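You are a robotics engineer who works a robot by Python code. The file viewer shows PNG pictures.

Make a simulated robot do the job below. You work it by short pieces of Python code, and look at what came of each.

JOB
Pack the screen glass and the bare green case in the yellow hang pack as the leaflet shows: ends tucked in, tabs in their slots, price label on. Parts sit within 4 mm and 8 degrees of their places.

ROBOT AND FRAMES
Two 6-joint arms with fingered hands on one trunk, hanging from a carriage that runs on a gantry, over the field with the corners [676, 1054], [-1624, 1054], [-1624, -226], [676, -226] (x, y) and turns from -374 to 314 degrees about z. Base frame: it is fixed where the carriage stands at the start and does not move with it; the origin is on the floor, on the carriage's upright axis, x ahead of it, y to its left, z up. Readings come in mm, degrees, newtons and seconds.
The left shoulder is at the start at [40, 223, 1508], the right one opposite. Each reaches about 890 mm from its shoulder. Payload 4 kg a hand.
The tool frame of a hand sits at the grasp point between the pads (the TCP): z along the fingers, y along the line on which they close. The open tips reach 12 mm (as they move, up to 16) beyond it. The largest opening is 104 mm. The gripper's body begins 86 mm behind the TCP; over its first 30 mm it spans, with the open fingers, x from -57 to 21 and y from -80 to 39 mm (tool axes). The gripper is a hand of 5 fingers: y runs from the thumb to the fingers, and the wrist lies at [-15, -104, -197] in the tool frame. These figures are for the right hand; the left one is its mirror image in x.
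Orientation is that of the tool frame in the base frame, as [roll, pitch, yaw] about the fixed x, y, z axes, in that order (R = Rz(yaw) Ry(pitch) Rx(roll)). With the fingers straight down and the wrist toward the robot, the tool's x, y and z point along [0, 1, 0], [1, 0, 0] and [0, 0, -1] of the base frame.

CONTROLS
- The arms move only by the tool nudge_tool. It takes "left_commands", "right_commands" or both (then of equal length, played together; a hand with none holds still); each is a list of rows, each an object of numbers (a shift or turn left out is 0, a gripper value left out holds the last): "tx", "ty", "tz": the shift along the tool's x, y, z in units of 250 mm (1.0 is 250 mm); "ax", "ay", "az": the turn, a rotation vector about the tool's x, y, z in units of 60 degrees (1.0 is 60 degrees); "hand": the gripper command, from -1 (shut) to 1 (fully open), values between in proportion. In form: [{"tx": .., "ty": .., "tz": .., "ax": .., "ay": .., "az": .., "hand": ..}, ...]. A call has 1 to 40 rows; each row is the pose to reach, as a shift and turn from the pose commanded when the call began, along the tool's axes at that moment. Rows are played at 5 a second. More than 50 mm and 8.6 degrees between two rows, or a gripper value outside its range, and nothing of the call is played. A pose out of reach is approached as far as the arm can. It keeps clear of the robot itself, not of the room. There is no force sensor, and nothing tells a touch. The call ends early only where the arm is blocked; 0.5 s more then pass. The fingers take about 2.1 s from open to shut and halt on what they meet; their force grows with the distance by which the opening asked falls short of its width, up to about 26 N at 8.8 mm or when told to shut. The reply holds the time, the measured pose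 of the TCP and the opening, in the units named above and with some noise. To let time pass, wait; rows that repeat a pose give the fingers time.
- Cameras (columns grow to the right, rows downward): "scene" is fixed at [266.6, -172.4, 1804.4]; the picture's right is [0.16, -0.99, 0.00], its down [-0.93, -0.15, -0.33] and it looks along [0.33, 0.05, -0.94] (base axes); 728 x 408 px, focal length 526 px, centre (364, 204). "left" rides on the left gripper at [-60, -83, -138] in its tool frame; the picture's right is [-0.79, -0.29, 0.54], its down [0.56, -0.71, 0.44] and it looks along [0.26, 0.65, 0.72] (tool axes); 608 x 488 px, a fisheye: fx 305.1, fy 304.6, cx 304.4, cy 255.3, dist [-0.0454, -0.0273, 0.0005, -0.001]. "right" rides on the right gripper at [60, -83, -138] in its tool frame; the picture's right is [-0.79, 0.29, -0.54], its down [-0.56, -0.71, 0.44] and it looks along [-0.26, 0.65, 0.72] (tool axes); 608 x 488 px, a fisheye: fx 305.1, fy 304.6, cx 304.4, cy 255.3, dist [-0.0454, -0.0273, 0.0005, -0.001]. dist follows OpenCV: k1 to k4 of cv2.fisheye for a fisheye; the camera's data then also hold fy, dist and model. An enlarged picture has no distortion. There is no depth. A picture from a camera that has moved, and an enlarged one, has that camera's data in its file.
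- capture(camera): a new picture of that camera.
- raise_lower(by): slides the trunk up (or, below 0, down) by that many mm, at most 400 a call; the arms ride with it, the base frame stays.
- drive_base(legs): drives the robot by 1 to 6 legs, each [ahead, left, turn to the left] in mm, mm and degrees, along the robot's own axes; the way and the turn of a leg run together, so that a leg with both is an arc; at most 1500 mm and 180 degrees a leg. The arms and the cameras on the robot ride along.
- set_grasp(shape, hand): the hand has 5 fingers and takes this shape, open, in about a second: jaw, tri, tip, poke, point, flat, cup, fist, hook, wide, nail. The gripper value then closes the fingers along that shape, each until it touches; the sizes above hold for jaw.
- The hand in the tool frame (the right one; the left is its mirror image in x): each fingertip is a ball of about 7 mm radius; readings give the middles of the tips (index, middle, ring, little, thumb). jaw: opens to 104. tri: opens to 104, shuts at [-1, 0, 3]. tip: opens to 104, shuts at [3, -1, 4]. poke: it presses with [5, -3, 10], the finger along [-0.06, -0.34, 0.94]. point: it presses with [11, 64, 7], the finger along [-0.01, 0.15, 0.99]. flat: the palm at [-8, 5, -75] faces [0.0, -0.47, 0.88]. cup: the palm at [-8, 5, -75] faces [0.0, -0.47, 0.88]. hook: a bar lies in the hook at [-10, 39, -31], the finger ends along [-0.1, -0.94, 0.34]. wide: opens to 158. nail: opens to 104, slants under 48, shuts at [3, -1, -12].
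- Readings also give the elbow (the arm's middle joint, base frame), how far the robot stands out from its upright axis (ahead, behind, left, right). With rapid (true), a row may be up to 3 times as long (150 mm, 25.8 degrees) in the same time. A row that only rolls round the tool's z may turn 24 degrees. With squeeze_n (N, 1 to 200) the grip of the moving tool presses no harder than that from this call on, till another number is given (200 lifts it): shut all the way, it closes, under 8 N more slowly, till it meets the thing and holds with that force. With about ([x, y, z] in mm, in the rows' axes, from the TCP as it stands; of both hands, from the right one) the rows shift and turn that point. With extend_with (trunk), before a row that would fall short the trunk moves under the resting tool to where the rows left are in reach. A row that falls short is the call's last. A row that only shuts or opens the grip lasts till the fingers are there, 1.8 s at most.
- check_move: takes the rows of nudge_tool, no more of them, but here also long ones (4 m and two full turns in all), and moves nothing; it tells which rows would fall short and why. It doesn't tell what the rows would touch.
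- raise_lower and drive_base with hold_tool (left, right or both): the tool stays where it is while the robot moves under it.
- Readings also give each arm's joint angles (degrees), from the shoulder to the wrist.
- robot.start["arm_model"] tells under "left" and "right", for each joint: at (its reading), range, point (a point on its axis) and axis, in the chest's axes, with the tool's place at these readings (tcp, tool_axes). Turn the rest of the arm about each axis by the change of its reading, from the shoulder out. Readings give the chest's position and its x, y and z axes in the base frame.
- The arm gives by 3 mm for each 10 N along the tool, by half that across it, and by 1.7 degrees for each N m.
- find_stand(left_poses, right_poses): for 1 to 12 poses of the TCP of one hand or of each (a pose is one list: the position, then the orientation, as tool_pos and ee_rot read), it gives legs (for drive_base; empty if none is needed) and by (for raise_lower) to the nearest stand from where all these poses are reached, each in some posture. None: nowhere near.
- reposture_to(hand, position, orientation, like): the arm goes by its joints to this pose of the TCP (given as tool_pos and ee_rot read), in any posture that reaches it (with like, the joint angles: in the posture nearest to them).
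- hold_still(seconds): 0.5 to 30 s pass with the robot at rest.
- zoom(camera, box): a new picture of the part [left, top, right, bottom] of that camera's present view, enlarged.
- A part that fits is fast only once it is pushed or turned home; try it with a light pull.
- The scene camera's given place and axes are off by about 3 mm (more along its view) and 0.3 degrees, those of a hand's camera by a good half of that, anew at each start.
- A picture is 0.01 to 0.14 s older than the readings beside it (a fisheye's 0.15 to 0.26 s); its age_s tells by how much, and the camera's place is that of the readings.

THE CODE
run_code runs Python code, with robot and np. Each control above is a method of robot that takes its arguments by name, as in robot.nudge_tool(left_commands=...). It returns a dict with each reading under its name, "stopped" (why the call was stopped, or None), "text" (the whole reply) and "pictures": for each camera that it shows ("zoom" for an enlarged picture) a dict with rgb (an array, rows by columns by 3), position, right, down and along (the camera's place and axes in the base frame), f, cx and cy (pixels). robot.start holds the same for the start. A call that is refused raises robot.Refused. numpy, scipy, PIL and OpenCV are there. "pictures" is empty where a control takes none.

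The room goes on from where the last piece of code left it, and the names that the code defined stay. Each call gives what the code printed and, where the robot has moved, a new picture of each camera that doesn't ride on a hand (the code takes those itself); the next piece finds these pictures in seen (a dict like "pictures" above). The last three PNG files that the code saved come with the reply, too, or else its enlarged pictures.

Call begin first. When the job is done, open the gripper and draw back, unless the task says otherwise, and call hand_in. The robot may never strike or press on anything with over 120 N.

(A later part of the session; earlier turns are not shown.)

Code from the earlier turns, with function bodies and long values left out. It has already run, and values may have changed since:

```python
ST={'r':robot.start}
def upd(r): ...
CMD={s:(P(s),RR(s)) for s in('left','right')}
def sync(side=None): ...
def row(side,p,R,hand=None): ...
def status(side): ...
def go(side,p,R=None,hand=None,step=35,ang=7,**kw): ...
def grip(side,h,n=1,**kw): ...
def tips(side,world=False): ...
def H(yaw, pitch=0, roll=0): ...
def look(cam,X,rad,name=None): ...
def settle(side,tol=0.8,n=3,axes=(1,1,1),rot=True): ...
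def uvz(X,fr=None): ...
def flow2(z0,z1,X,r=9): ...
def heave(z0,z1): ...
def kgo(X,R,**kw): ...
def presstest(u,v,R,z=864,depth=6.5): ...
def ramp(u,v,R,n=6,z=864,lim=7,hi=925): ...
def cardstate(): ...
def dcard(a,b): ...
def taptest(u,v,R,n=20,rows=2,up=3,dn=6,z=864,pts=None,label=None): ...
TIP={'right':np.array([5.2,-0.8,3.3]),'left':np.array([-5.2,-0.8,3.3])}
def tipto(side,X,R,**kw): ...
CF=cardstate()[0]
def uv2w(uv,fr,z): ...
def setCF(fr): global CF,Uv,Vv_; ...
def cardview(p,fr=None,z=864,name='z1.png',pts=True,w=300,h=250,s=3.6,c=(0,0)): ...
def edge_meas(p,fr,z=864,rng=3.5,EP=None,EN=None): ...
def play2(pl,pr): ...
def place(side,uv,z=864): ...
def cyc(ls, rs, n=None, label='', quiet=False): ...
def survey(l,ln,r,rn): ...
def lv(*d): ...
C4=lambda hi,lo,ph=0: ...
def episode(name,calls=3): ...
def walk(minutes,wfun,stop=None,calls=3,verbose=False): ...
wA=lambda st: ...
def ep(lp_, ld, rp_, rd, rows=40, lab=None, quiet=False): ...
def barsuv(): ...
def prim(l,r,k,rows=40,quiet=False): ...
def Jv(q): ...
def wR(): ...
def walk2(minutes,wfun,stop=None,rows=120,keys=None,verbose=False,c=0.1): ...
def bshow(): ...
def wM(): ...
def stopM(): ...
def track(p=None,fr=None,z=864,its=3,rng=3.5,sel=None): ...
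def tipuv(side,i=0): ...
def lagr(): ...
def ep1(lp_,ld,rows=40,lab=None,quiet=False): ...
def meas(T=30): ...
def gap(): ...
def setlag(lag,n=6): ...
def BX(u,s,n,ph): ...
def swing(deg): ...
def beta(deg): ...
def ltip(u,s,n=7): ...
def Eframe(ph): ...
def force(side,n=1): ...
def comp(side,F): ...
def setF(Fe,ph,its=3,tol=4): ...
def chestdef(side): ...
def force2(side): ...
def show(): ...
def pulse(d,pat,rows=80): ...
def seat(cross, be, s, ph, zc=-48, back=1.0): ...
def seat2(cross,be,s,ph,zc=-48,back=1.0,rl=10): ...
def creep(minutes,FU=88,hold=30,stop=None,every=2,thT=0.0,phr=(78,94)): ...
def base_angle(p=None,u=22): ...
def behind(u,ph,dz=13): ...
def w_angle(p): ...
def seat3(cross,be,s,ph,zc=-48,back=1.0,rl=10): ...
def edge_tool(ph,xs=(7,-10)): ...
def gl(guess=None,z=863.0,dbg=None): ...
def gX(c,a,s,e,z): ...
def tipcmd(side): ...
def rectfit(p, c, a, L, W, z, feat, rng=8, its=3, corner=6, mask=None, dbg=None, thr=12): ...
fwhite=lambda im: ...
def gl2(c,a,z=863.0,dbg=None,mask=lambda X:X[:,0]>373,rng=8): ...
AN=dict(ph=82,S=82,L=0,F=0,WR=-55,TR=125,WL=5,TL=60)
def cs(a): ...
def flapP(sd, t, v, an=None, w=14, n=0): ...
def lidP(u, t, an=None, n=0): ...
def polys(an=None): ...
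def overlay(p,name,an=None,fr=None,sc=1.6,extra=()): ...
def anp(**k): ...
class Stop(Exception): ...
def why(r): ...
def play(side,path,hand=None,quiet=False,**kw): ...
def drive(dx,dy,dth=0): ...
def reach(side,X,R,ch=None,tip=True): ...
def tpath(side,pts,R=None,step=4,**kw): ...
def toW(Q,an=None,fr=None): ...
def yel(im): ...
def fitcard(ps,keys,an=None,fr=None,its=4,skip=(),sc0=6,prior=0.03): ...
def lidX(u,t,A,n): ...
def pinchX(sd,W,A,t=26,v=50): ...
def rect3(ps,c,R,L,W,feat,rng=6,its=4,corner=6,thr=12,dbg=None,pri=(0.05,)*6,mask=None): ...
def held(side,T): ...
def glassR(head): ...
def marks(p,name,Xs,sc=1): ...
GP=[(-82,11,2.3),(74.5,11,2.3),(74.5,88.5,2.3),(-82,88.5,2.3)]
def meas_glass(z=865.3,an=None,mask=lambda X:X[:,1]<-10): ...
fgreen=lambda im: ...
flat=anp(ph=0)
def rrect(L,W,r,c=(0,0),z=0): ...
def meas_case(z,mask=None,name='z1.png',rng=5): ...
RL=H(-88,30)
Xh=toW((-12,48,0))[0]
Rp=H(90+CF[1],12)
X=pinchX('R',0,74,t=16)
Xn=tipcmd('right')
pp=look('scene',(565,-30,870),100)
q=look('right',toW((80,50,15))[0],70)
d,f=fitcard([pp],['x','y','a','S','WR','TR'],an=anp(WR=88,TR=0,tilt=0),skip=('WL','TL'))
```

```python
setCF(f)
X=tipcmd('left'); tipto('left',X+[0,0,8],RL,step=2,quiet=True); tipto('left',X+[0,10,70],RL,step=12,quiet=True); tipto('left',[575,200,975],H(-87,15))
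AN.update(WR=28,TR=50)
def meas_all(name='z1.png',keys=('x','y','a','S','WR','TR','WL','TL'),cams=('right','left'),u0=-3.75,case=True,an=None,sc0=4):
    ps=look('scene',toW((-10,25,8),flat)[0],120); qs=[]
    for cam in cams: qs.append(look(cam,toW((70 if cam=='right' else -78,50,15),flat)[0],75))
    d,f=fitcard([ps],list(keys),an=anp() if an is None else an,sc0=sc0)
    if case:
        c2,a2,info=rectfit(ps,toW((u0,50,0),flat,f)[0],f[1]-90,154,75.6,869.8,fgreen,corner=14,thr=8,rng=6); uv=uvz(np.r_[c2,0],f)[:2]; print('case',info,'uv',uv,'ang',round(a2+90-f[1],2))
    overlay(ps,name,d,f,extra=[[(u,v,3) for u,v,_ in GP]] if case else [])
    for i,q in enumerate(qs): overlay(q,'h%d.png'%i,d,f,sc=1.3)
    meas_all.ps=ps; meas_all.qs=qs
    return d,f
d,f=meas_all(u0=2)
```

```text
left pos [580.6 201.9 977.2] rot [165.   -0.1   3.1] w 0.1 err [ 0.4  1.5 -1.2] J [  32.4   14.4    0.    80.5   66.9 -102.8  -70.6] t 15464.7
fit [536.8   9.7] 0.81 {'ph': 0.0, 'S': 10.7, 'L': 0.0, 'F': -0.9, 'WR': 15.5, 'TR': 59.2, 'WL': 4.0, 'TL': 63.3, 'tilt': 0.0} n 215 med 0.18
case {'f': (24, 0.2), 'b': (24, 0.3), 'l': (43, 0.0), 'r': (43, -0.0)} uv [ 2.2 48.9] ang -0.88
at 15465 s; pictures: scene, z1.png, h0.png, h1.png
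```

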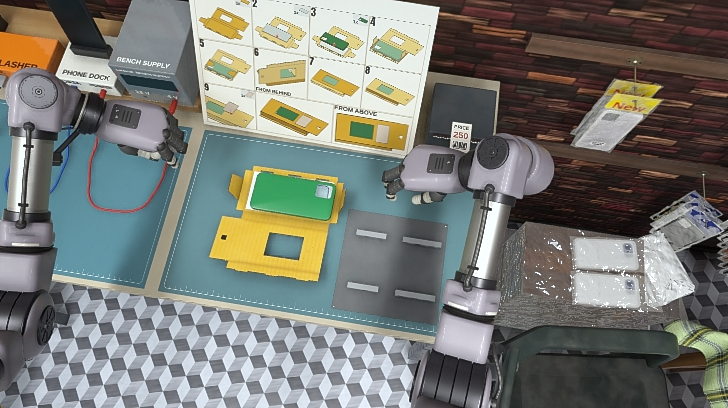

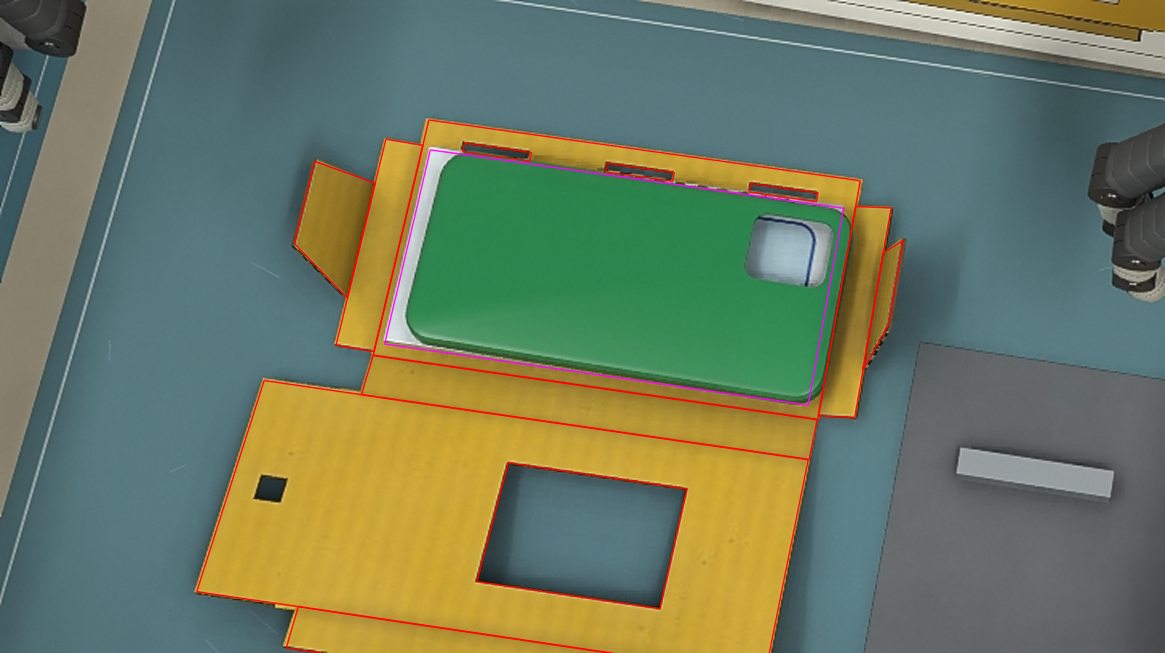

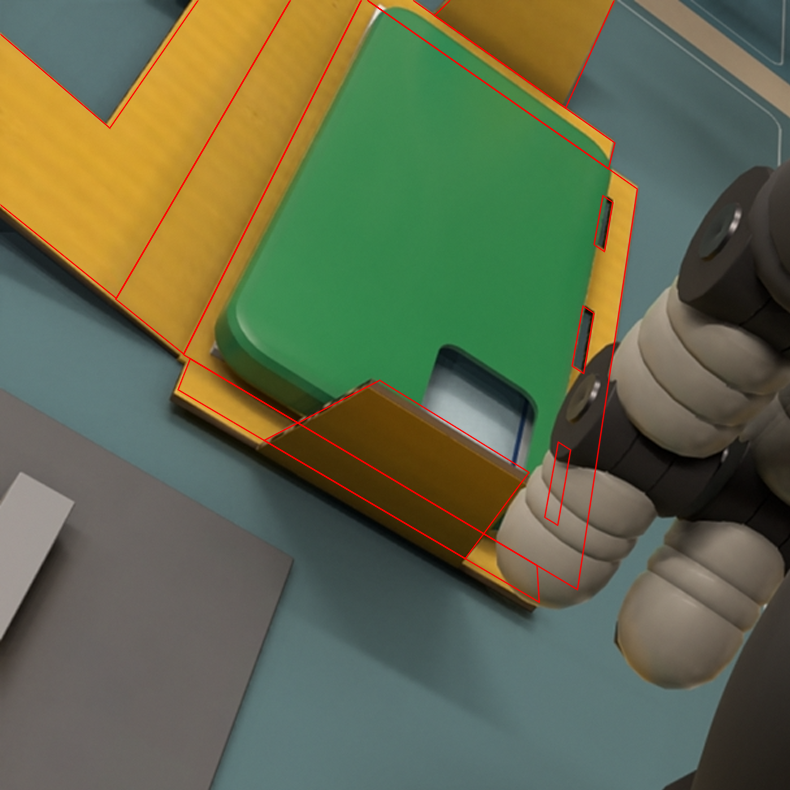

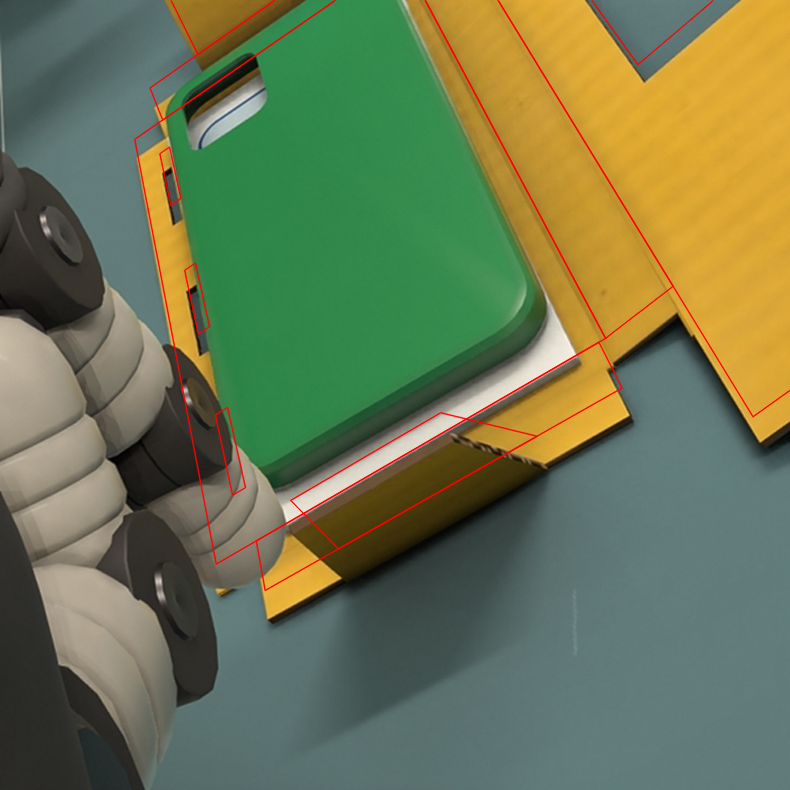

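```python
AN.update(d); setCF(f)
upd(robot.set_grasp(shape='tri',hand='left')); grip('left',-0.42,4,squeeze_n=200); print(tips('left'))
TIP['left']=np.array([1.,0,3]); grip('right',-0.42,2)
Rp=H(90+CF[1],10); Lp=H(-90+CF[1],10)
XR=pinchX('R',15,78,t=16); XL=pinchX('L',4,74,t=17); print(XR,XL,reach('right',pinchX('R',118,78,t=16),Rp),reach('left',pinchX('L',118,78,t=16),Lp))
tipto('right',XR-Rp.apply([0,0,45]),Rp); tipto('left',XL-Lp.apply([0,0,45]),Lp)
tipto('right',XR-Rp.apply([0,0,22]),Rp,step=8,quiet=True); settle('right'); tipto('left',XL-Lp.apply([0,0,22]),Lp,step=8,quiet=True); settle('left')
look('left',XL,60,'z0.png')
tipto('right',XR,Rp,step=4,quiet=True); settle('right'); tipto('left',XL,Lp,step=4,quiet=True); settle('left')
print(tips('right',True)[[0,1,4]],tips('left',True)[[0,1,4]])
look('right',XR,60,'z1.png'); look('left',XL,60,'z2.png');
```

```text
[[ -7.8  23.    4.6]
 [  9.8  21.9   3.6]
 [ 26.5  -6.5 -54.6]
 [ 41.3  -8.9 -62. ]
 [  0.1 -22.5   3.2]]
[588.1 -84.9 880.8] [585.3 115.1 878.8] ([37, -8, 0, 61, 40, -93, -83], 0.0) ([33, -3, 0, 67, 45, -95, -80], 0.0)
right pos [585.9 -94.  924.1] rot [ 170.1    0.1 -179.1] w 30.4 err [-1.3 -0.8 -3.9] J [ 35.8  -5.6   0.   68.4  43.1 -99.6 -79.5] t 15469.8
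left pos [586.4 122.8 925. ] rot [170.1  -0.2   0.5] w 28.4 err [ 2.3 -0.6 -1.1] J [  33.2    1.1    0.    73.2   48.8 -100.   -77.2] t 15471.0
[[ 580.3  -62.9  883.8]
 [ 597.1  -63.4  884.1]
 [ 588.1 -108.3  877.4]] [[578.4  93.1 881.8]
 [596.   94.5 882.7]
 [585.9 138.2 875.4]]
at 15481 s; pictures: scene, z0.png, z1.png, z2.png
```

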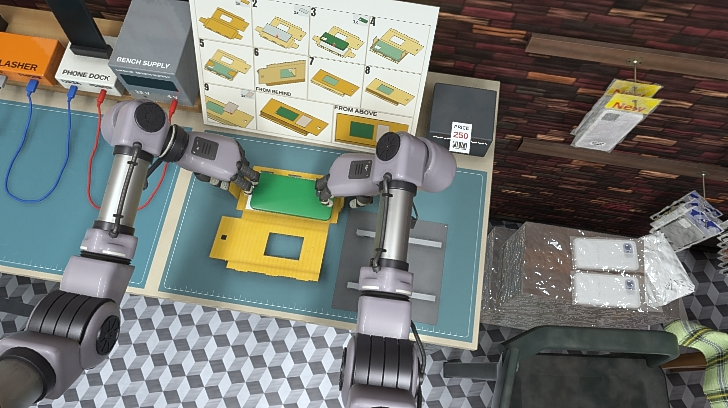

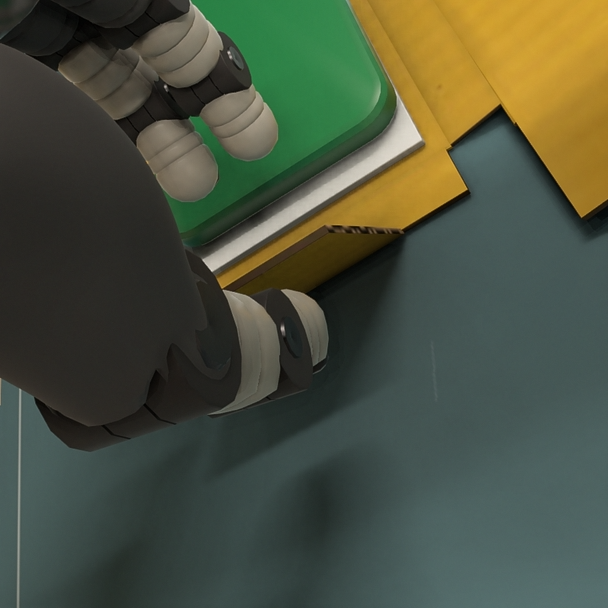

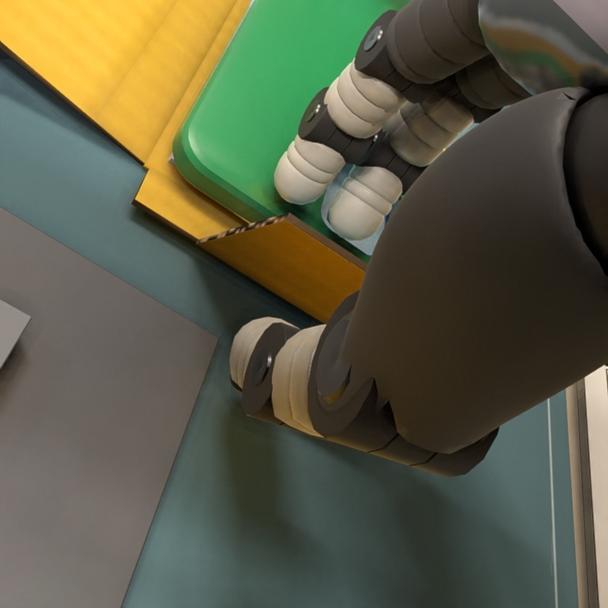

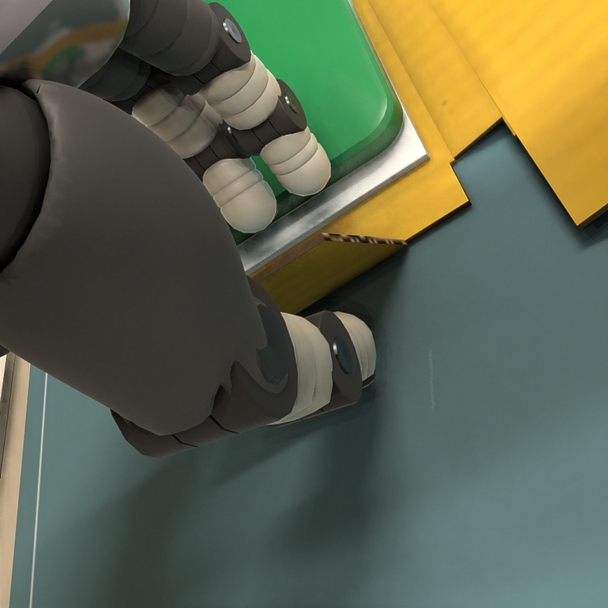

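```python
def play2(pl,pr,**kw):
    for i in range(0,len(pl),40):
        a,b=pl[i:i+40],pr[i:i+40]
        r=upd(robot.nudge_tool(left_commands=[row('left',*q) for q in a],right_commands=[row('right',*q) for q in b],**kw))
        CMD['left']=(np.array(a[-1][0]),a[-1][1]);CMD['right']=(np.array(b[-1][0]),b[-1][1])
        if r.get('stopped') or 'short' in r['text']: sync(); raise Stop(str(why(r)))
    return True
def grip2(h,n=4,**kw): return play2([CMD['left']+(h,)]*n,[CMD['right']+(h,)]*n,**kw)
def tip2(XLs,XRs,RLs,RRs,**kw):
    return play2([(np.array(X)-RLs.apply(TIP['left']),RLs) for X in XLs],[(np.array(X)-RRs.apply(TIP['right']),RRs) for X in XRs],**kw)
grip2(-1,5); print(ST['r']['left_grip_width'],ST['r']['right_grip_width'])
ss=np.linspace(0,1,16)
tip2([pinchX('L',4+86*s,74+4*s,t=17)+[0,0,0.5] for s in ss],[pinchX('R',15+75*s,78,t=16)+[0,0,0.5] for s in ss],Lp,Rp)
upd(robot.hold_still(seconds=0.5)); status('left'); status('right')
pp=look('scene',(565,15,870),115); overlay(pp,'z0.png',anp(WR=90,TR=-12,WL=90,TL=-12))
q=look('right',XR+[0,15,0],55); overlay(q,'z1.png',anp(WR=90,TR=-12),sc=1.2); look('left',XL+[0,-15,0],55,'z2.png');
```

```text
0.0 0.1
left pos [584.9 100.4 895.5] rot [170.2  -0.1   0.6] w 0.0 err [ 0.4 -0.1 -0.1] J [ 32.7  -1.7   0.   68.5  45.6 -95.9 -80.3] t 15487.4
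right pos [586.2 -72.5 895.2] rot [ 170.1    0.1 -179.1] w 0.1 err [-0.7 -0.6  0.6] J [ 36.3  -7.7   0.   61.7  40.8 -94.4 -83. ] t 15487.4
at 15487 s; pictures: scene, z0.png, z1.png, z2.png
```

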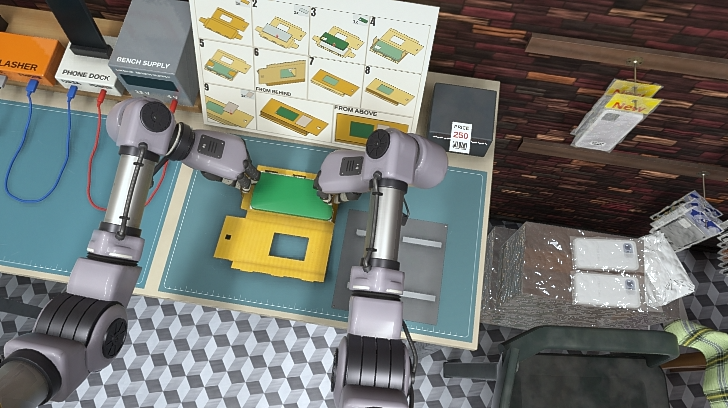

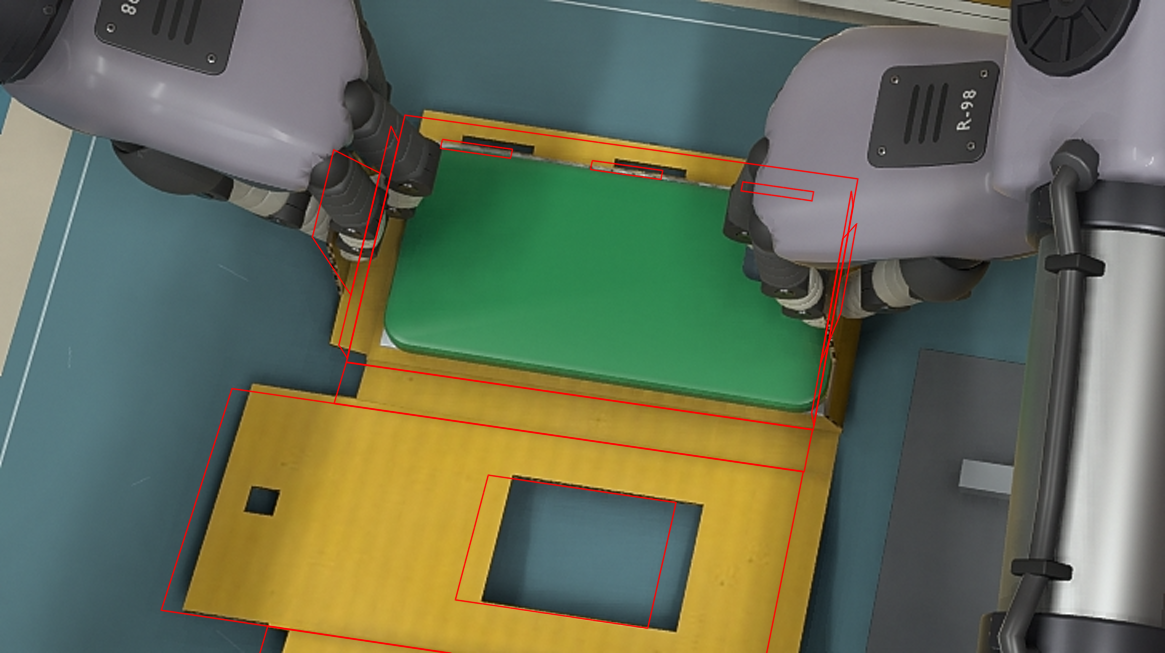

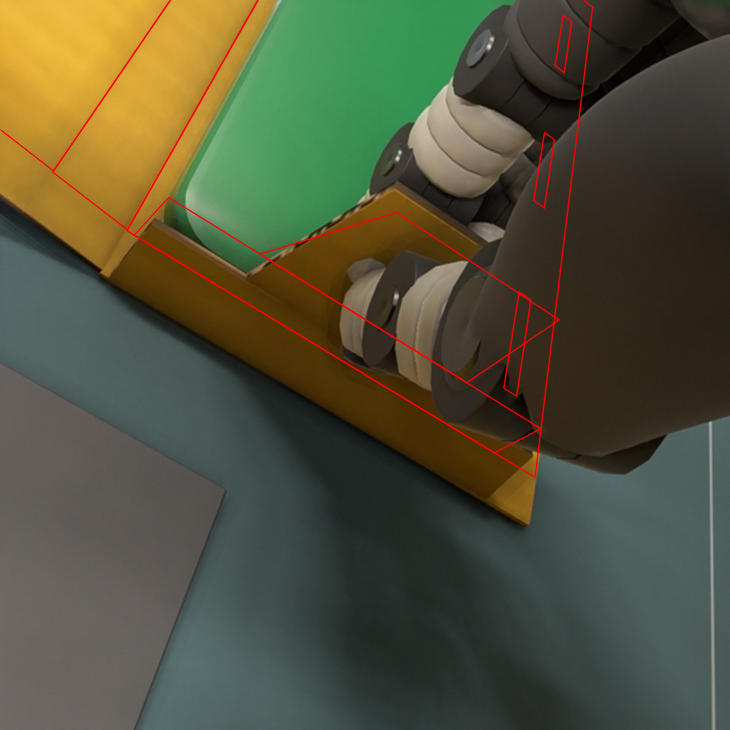

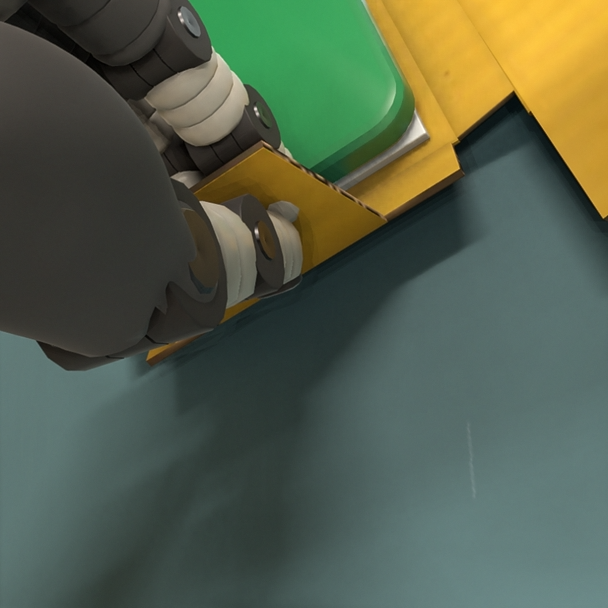

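```python
XL1=tipcmd('left')
tipto('left',XL1+[0,-10,0],Lp,step=1.5); upd(robot.hold_still(seconds=0.5))
look('left',XL1+[0,-10,-10],55,'z1.png')
tipto('left',XL1+[0,-17,-0.5],Lp,step=1.5); upd(robot.hold_still(seconds=0.5)); status('right')
look('left',XL1+[0,-15,-10],55,'z2.png')
pp=look('scene',(565,5,870),115); d,f=fitcard([pp],['x','y','a','S'],an=anp(WR=115,TR=-30,WL=105,TL=-20),fr=((537,1),0.8),skip=('WL','TL','WR','TR')); overlay(pp,'z3.png',d,f)
```

```text
left pos [585.8  89.1 895.6] rot [170.2  -0.2   0.4] w 0.0 err [ 1.3 -1.4  0. ] J [ 33.1  -2.9   0.   67.9  44.5 -95.4 -80.3] t 15489.1
left pos [584.7  85.2 895. ] rot [170.2  -0.2   0.5] w 0.0 err [ 0.2  1.7 -0.1] J [ 32.8  -3.6   0.   68.4  43.9 -95.4 -80. ] t 15491.1
right pos [585.3 -73.2 895.2] rot [ 170.1    0.1 -179. ] w 0.1 err [-1.6 -1.3  0.6] J [ 36.4  -7.6   0.   61.7  40.8 -94.5 -83. ] t 15491.6
fit [536.9  -3.7] 0.77 {'ph': 0.0, 'S': 10.9, 'L': 0.0, 'F': -0.9, 'WR': 115.0, 'TR': -30.0, 'WL': 105.0, 'TL': -20.0, 'tilt': 0.0} n 110 med 0.18
at 15492 s; pictures: scene, z1.png, z2.png, z3.png
```

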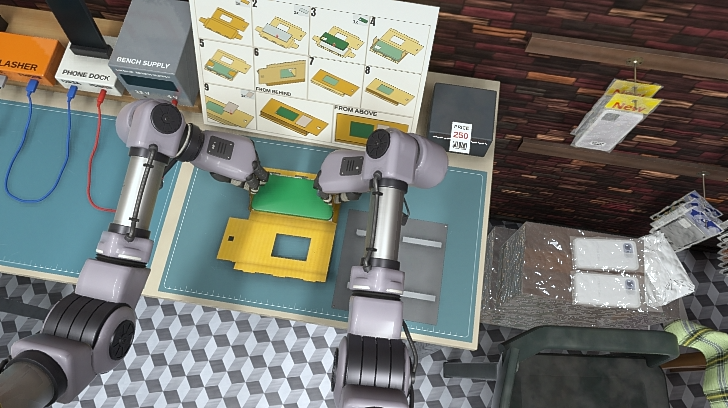

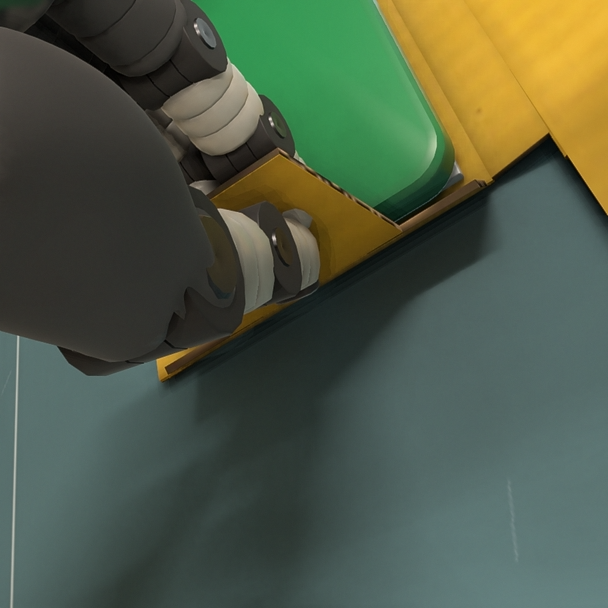

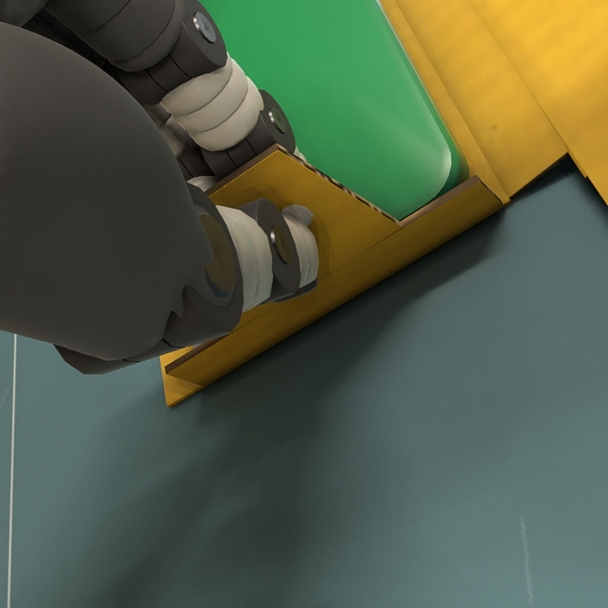

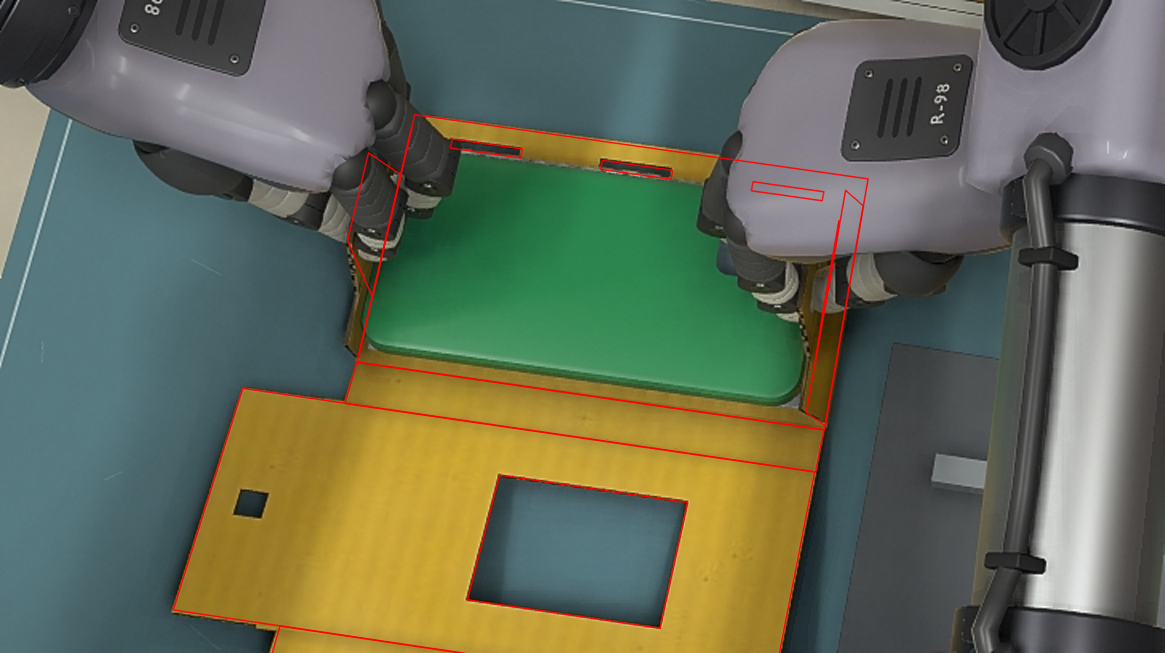

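```python
tipto('left',XL1+[0,-25,-1.5],Lp,step=1.5); upd(robot.hold_still(seconds=2)); status('left'); status('right')
pp=look('scene',(565,5,870),115); d,f=fitcard([pp],['x','y','a','S'],an=anp(WR=117,TR=-30,WL=115,TL=-30),fr=f,skip=('WL','TL','WR','TR')); overlay(pp,'z3.png',d,f)
XL2=tipcmd('left'); XR2=tipcmd('right')
tip2([XL2+[0,7*s,s] for s in np.linspace(0.2,1,5)],[XR2+[0,-8*s,0] for s in np.linspace(0.2,1,5)],Lp,Rp)
grip2(-0.5,4)
XL2=tipcmd('left'); XR2=tipcmd('right')
tip2([XL2-Lp.apply([0,0,40*s]) for s in np.linspace(0.1,1,8)],[XR2-Rp.apply([0,0,40*s]) for s in np.linspace(0.1,1,8)],Lp,Rp)
tipto('right',[590,-200,960],H(87,15),quiet=True); tipto('left',[580,200,965],H(-87,15),quiet=True)
setCF(f); AN.update(WR=86,TR=0,WL=86,TL=0)
d,f=meas_all(name='z1.png')
```

```text
left pos [585.9  79.4 895.1] rot [170.5  -0.3   0.5] w 0.0 err [1.4 3.9 1. ] J [ 33.1  -4.5   0.   67.8  42.9 -94.9 -80. ] t 15492.9
left pos [586.1  79.  895.1] rot [170.4  -0.4   0.7] w 0.0 err [1.6 3.5 1. ] J [ 33.1  -4.5   0.   67.9  42.9 -94.9 -80. ] t 15494.9
right pos [586.6 -74.4 894.7] rot [ 170.3    0.2 -179.1] w 0.1 err [-0.3 -2.5  0.1] J [ 36.4  -7.6   0.   61.7  40.7 -94.5 -83. ] t 15494.9
fit [537.7  -4.1] 0.44 {'ph': 0.0, 'S': 10.6, 'L': 0.0, 'F': -0.9, 'WR': 117.0, 'TR': -30.0, 'WL': 115.0, 'TL': -30.0, 'tilt': 0.0} n 109 med 0.19
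fit [537.8  -5.2] 0.99 {'ph': 0.0, 'S': 11.0, 'L': 0.0, 'F': -0.9, 'WR': 84.8, 'TR': -0.1, 'WL': 72.3, 'TL': 21.0, 'tilt': 0.0} n 249 med 0.17
case {'f': (24, -0.0), 'b': (24, 0.0), 'l': (43, 0.0), 'r': (43, -0.0)} uv [-6.1 48.5] ang 0.16
at 15503 s; pictures: scene, z1.png, h0.png, h1.png
```

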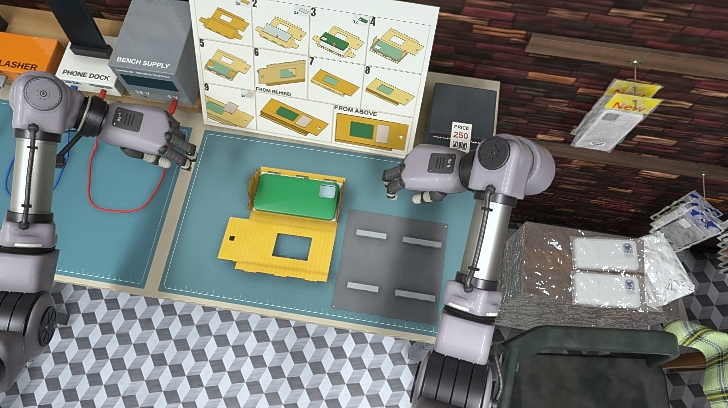

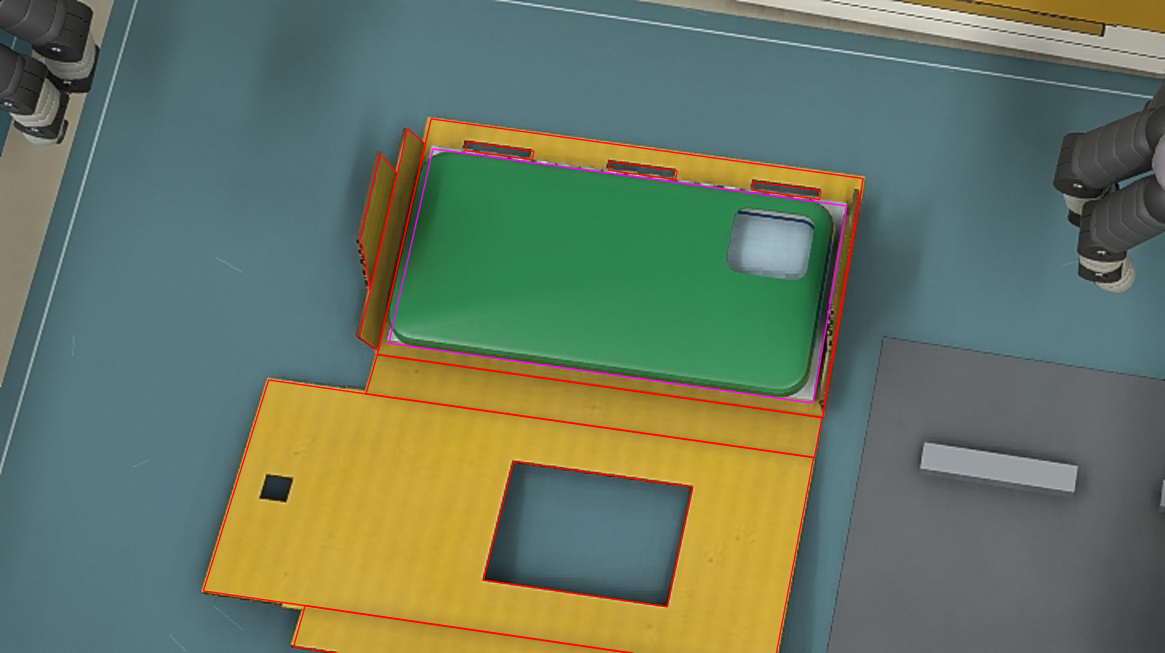

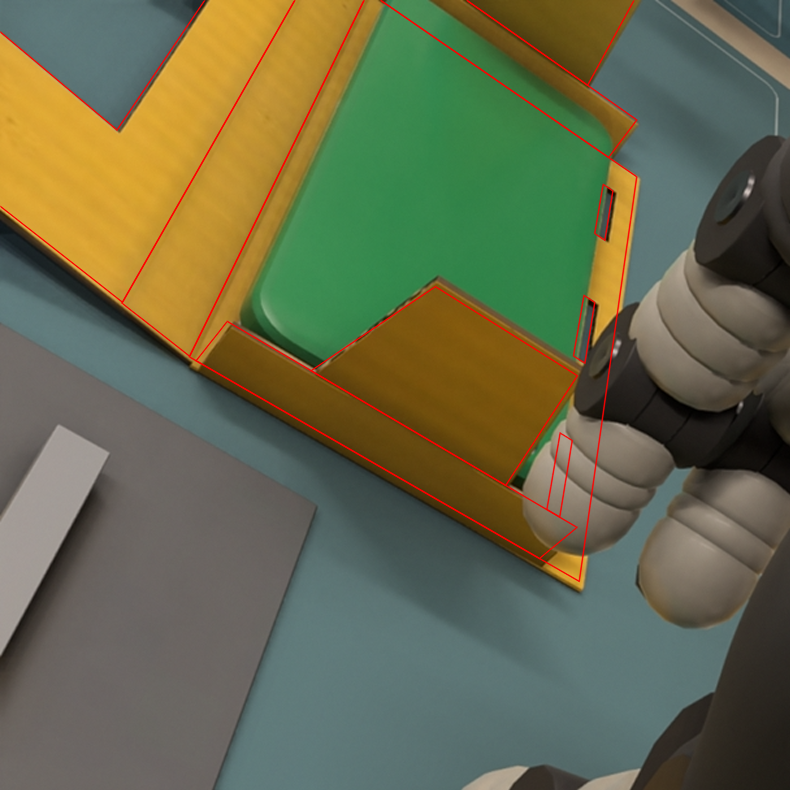

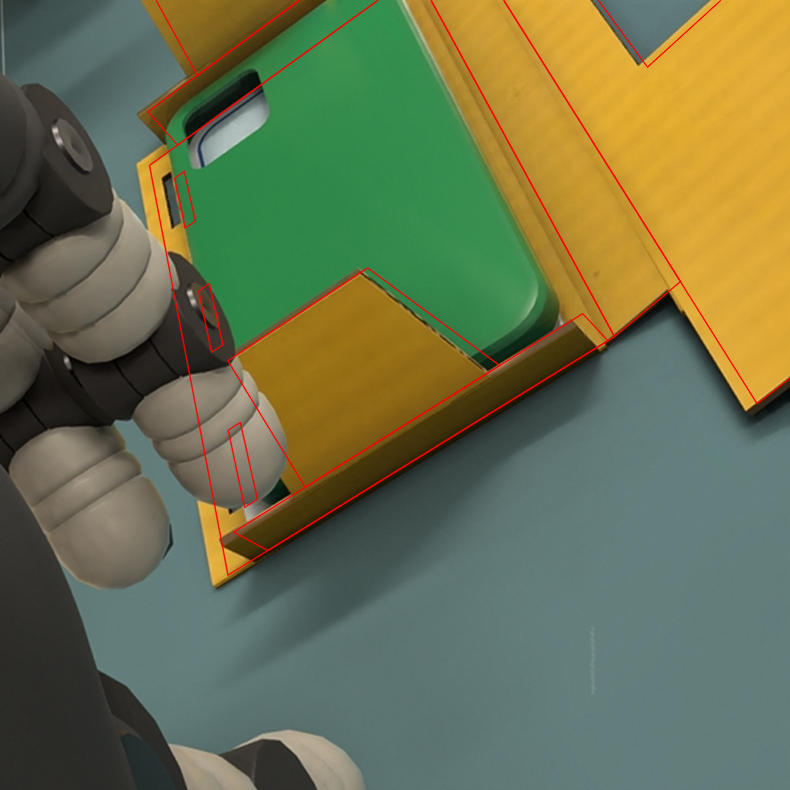

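```python
AN.update(d); AN.update(WR=87,TR=3); setCF(f)
upd(robot.set_grasp(shape='poke',hand='left')); upd(robot.set_grasp(shape='poke',hand='right')); grip2(-1,3)
TIP['left']=np.array([-4.8,-0.3,2.7]); TIP['right']=np.array([4.8,-0.3,2.7]); print(tips('left')[0],tips('right')[0])
Rp=H(90+CF[1],38); Lp=H(-90+CF[1],38)
XR=toW((78.5+7.8,50,7.3))[0]
def wallball(sd,W,v=50): # ball touching the outer face just under the top of the wall
    return toW(flapP(sd,-2.0,v,anp(**{'W'+sd:W}),n=-7.75))[0]
XL=wallball('L',74); print(XR,XL,wallball('L',116))
tipto('right',XR+[0,-15,30],Rp); tipto('right',XR+[0,-6,0],Rp,step=6,quiet=True); settle('right'); tipto('right',XR+[0,0.5,0],Rp,step=2)
tipto('left',XL+[0,15,30],Lp); tipto('left',XL+[0,6,0],Lp,step=6,quiet=True); settle('left')
tpath('left',[wallball('L',W) for W in np.arange(74,117,6)],Lp,step=1.5); upd(robot.hold_still(seconds=0.5))
def snap(name='z1.png',an=None,keys=('x','y','a'),skip=('WL','TL','WR','TR'),case=True,rad=115,fr=None):
    pp=look('scene',toW((-10,25,8),flat)[0],rad); d,f=fitcard([pp],list(keys),an=an,skip=skip,fr=fr)
    if case:
        c2,a2,info=rectfit(pp,toW((-3.75,49,0),flat,f)[0],f[1]-90,154,75.6,869.8,fgreen,corner=14,thr=8,rng=6); print('case',info,'uv',uvz(np.r_[c2,0],f)[:2],'ang',round(a2+90-f[1],2))
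    overlay(pp,name,d,f); snap.p=pp; return d,f
d,f=snap(an=anp(WL=115,WR=100)); look('left',XL,55,'z2.png'); look('right',XR,55,'z3.png'); print(tips('left',True)[0],tips('right',True)[0])
```

```text
[ -3.9 -12.4  -1.6] [  3.8 -10.4  -1.9]
[589.3 -90.6 868.8] [586.1  92.4 870.9] [586.3  83.4 875.7]
right pos [ 594.2 -107.3  902.2] rot [ 142.6    0.  -179.2] w 0.2 err [ 0.1 -0.4  1.1] J [  51.2    5.2    0.    22.6   76.5  -92.  -107.4] t 15508.9
right pos [ 593.  -107.4  898.1] rot [ 142.6    0.  -179.2] w 0.2 err [0. 0. 0.] J [  52.1    5.1    0.    20.4   76.4  -91.7 -108.7] t 15509.8
Traceback (most recent call last):
  File "code242", line 9, in <module>
    tipto('right',XR+[0,-15,30],Rp); tipto('right',XR+[0,-6,0],Rp,step=6,quiet=True); settle('right'); tipto('right',XR+[0,0.5,0],Rp,step=2)
                                     ~~~~~^^^^^^^^^^^^^^^^^^^^^^^^^^^^^^^^^^^^^^^^^^
  File "code87", line 6, in tipto
    def tipto(side,X,R,**kw): return go(side,np.array(X)-R.apply(TIP[side]),R,**kw)
                                     ~~^^^^^^^^^^^^^^^^^^^^^^^^^^^^^^^^^^^^^^^^^^^^
  File "code8", line 41, in go
    return play(side,interp(p0,R0,p,R,step,ang),hand,**kw)
  File "code204", line 10, in play
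    sync(side); status(side); raise Stop(str(why(r)))
                              ^^^^^^^^^^^^^^^^^^^^^^^
Stop: ['right hand out of reach, approached as far as the arm can: row 2 (row 2: the arm is stretched; short by 6.0 mm and 0.0 degrees)']
at 15510 s; pictures: scene
```

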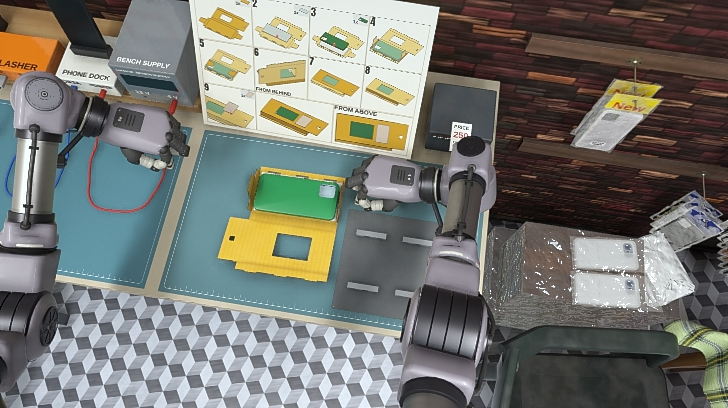

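```python
print(tips('left')[0],tips('right')[0])
go('right',[575,-150,990],H(88,30),quiet=True); go('left',[570,170,1010],H(-87,25),quiet=True)
upd(robot.raise_lower(by=-55)); sync(); drive(15,0)
print(tips('left')[0],tips('right')[0],reach('right',XR,Rp),reach('left',XL,Lp))
tipto('right',XR+[0,-15,30],Rp); tipto('right',XR+[0,-6,0],Rp,step=6,quiet=True); settle('right'); tipto('right',XR+[0,0.5,0],Rp,step=2)
tipto('left',XL+[0,15,30],Lp); tipto('left',XL+[0,6,0],Lp,step=6,quiet=True); settle('left')
tpath('left',[wallball('L',W) for W in np.arange(74,117,6)],Lp,step=1.5); upd(robot.hold_still(seconds=0.5))
def snap(name='z1.png',an=None,keys=('x','y','a'),skip=('WL','TL','WR','TR'),case=True,rad=115,fr=None):
    pp=look('scene',toW((-10,25,8),flat)[0],rad); d,f=fitcard([pp],list(keys),an=an,skip=skip,fr=fr)
    if case:
        c2,a2,info=rectfit(pp,toW((-3.75,49,0),flat,f)[0],f[1]-90,154,75.6,869.8,fgreen,corner=14,thr=8,rng=6); print('case',info,'uv',uvz(np.r_[c2,0],f)[:2],'ang',round(a2+90-f[1],2))
    overlay(pp,name,d,f); snap.p=pp; return d,f
d,f=snap(an=anp(WL=115,WR=100)); look('left',XL,55,'z2.png'); look('right',XR,55,'z3.png'); print(tips('left',True)[0],tips('right',True)[0])
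```

```text
[ -3.9 -12.4  -1.6] [  3.8 -10.4  -1.9]
['robot x, y, heading: [35.1, -4.9, -1.3]', 'chest position: [37.3, -2.3, 1304.8]'] []
left pos [585.4 168.7 954.8] rot [154.9   0.    2.9] w 0.1 err [0. 0. 0.] J [ 30.3  15.7   0.   84.8  78.5 -99.7 -66.3] t 15515.1
right pos [ 587.  -148.1  937.3] rot [149.9   0.1 177.9] w 0.2 err [0. 0. 0.] J [ 32.   10.2   0.   77.7  77.9 -98.8 -72. ] t 15515.1
[ -3.9 -12.4  -1.6] [  3.8 -10.4  -1.9] ([37, 4, 0, 53, 79, -95, -91], 0.0) ([32, 8, 0, 62, 82, -93, -86], 0.0)
right pos [ 594.1 -108.1  902.4] rot [ 141.8    0.  -179.1] w 0.2 err [ 0.  -1.2  1.3] J [ 36.    6.5   0.   60.5  81.1 -96.8 -84.9] t 15516.2
right pos [593.4 -90.8 871.3] rot [ 141.8    0.  -179. ] w 0.2 err [-0.7  0.6  0.2] J [ 37.2   4.4   0.   53.   78.6 -94.6 -90.9] t 15521.4
left pos [588.9 107.  903.4] rot [142.    0.2   1.1] w 0.1 err [-2.  -1.9  0.2] J [ 30.9  10.    0.   68.8  84.1 -94.2 -80.5] t 15522.6
left pos [591.1  85.8 876.2] rot [142.3   0.2   1. ] w 0.1 err [ 0.1  0.9 -1.8] J [ 32.    7.1   0.   62.8  81.  -92.5 -85.3] t 15527.4
fit [537.2  -3. ] 1.35 {'ph': 0.0, 'S': 11.0, 'L': 0.0, 'F': -0.9, 'WR': 100.0, 'TR': 3.0, 'WL': 115.0, 'TL': 21.0, 'tilt': 0.0} n 125 med 0.18
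case {'f': (7, 0.0), 'b': (24, -0.0), 'l': (43, -0.0), 'r': (43, 0.0)} uv [-3.8 48.9] ang -0.07
[587.3  99.  871.4] [588.  -89.3 869.6]
at 15528 s; pictures: scene, z1.png, z2.png, z3.png
```

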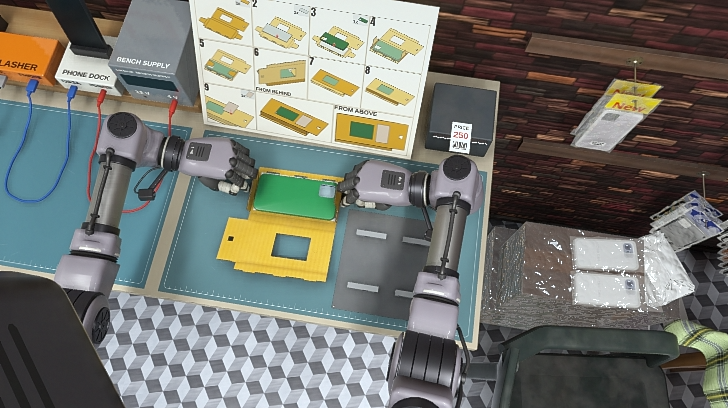

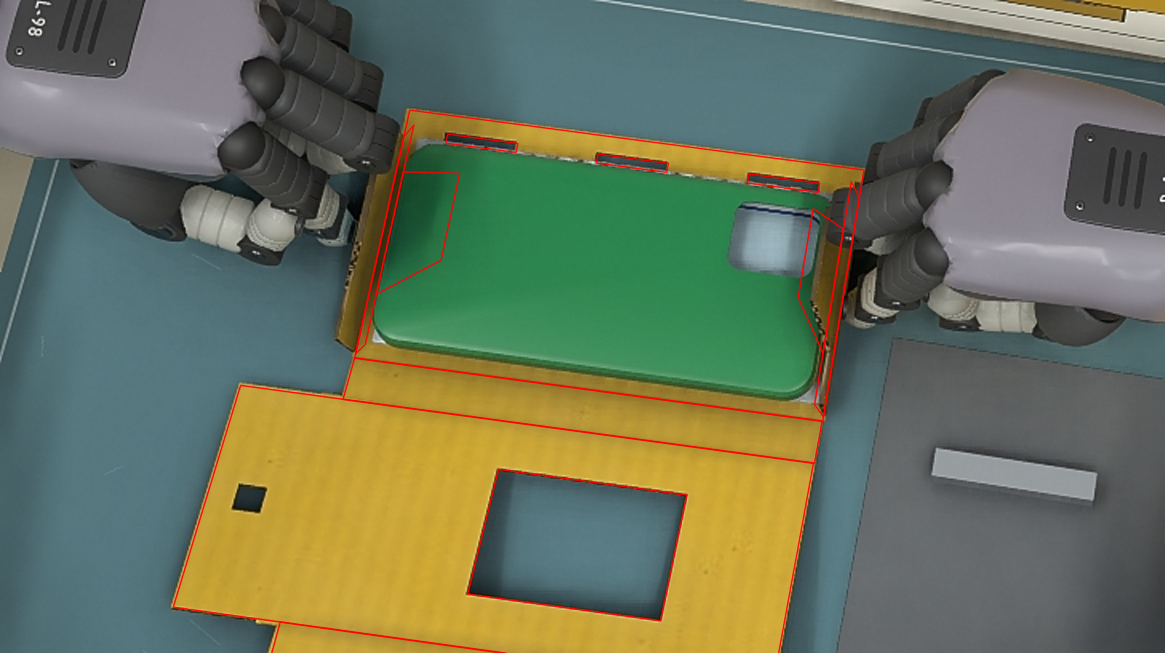

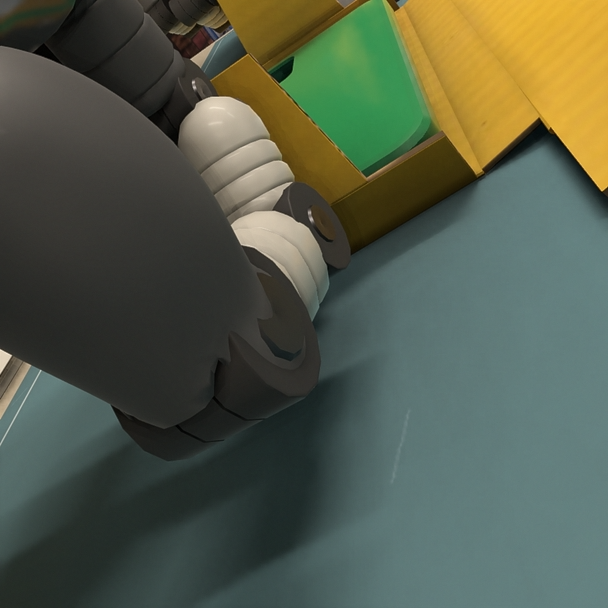

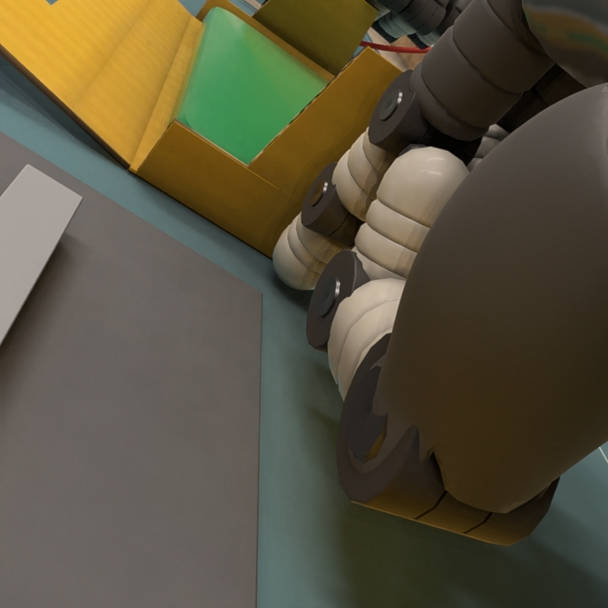

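```python
print(tips('left'),tips('right'))
setCF(f)
XL2=tipcmd('left'); XR2=tipcmd('right')
tip2([XL2+[0,20*s,4*s] for s in np.linspace(0.2,1,6)],[XR2+[0,-14*s,4*s] for s in np.linspace(0.2,1,6)],Lp,Rp)
tipto('right',[590,-170,950],H(87,20),quiet=True); tipto('left',[585,175,950],H(-87,20),quiet=True); upd(robot.hold_still(seconds=0.5))
print(tips('left')[0],tips('right')[0])
d,f=meas_all(name='z1.png',an=anp(WL=82,TL=15))
```

```text
[[ -3.6 -13.5  -4.2]
 [ 10.6  -4.3 -46.9]
 [ 25.5  -6.5 -55.9]
 [ 41.6 -10.  -61.2]
 [-15.   -0.8 -35.3]] [[  5.5   0.2   2.5]
 [-10.5  -4.4 -47.3]
 [-26.4  -6.6 -54.9]
 [-41.4 -10.4 -61.7]
 [  6.   -2.7 -40.3]]
[ -3.6 -13.5  -4.2] [5.5 0.2 2.5]
fit [537.2  -3.1] 1.25 {'ph': 0.0, 'S': 11.3, 'L': 0.0, 'F': -0.9, 'WR': 85.0, 'TR': -0.2, 'WL': 72.2, 'TL': 22.8, 'tilt': 0.0} n 247 med 0.16
case {'f': (8, 0.1), 'b': (24, -0.0), 'l': (43, 0.0), 'r': (43, -0.0)} uv [-4.  48.9] ang 0.03
at 15532 s; pictures: scene, z1.png, h0.png, h1.png
```

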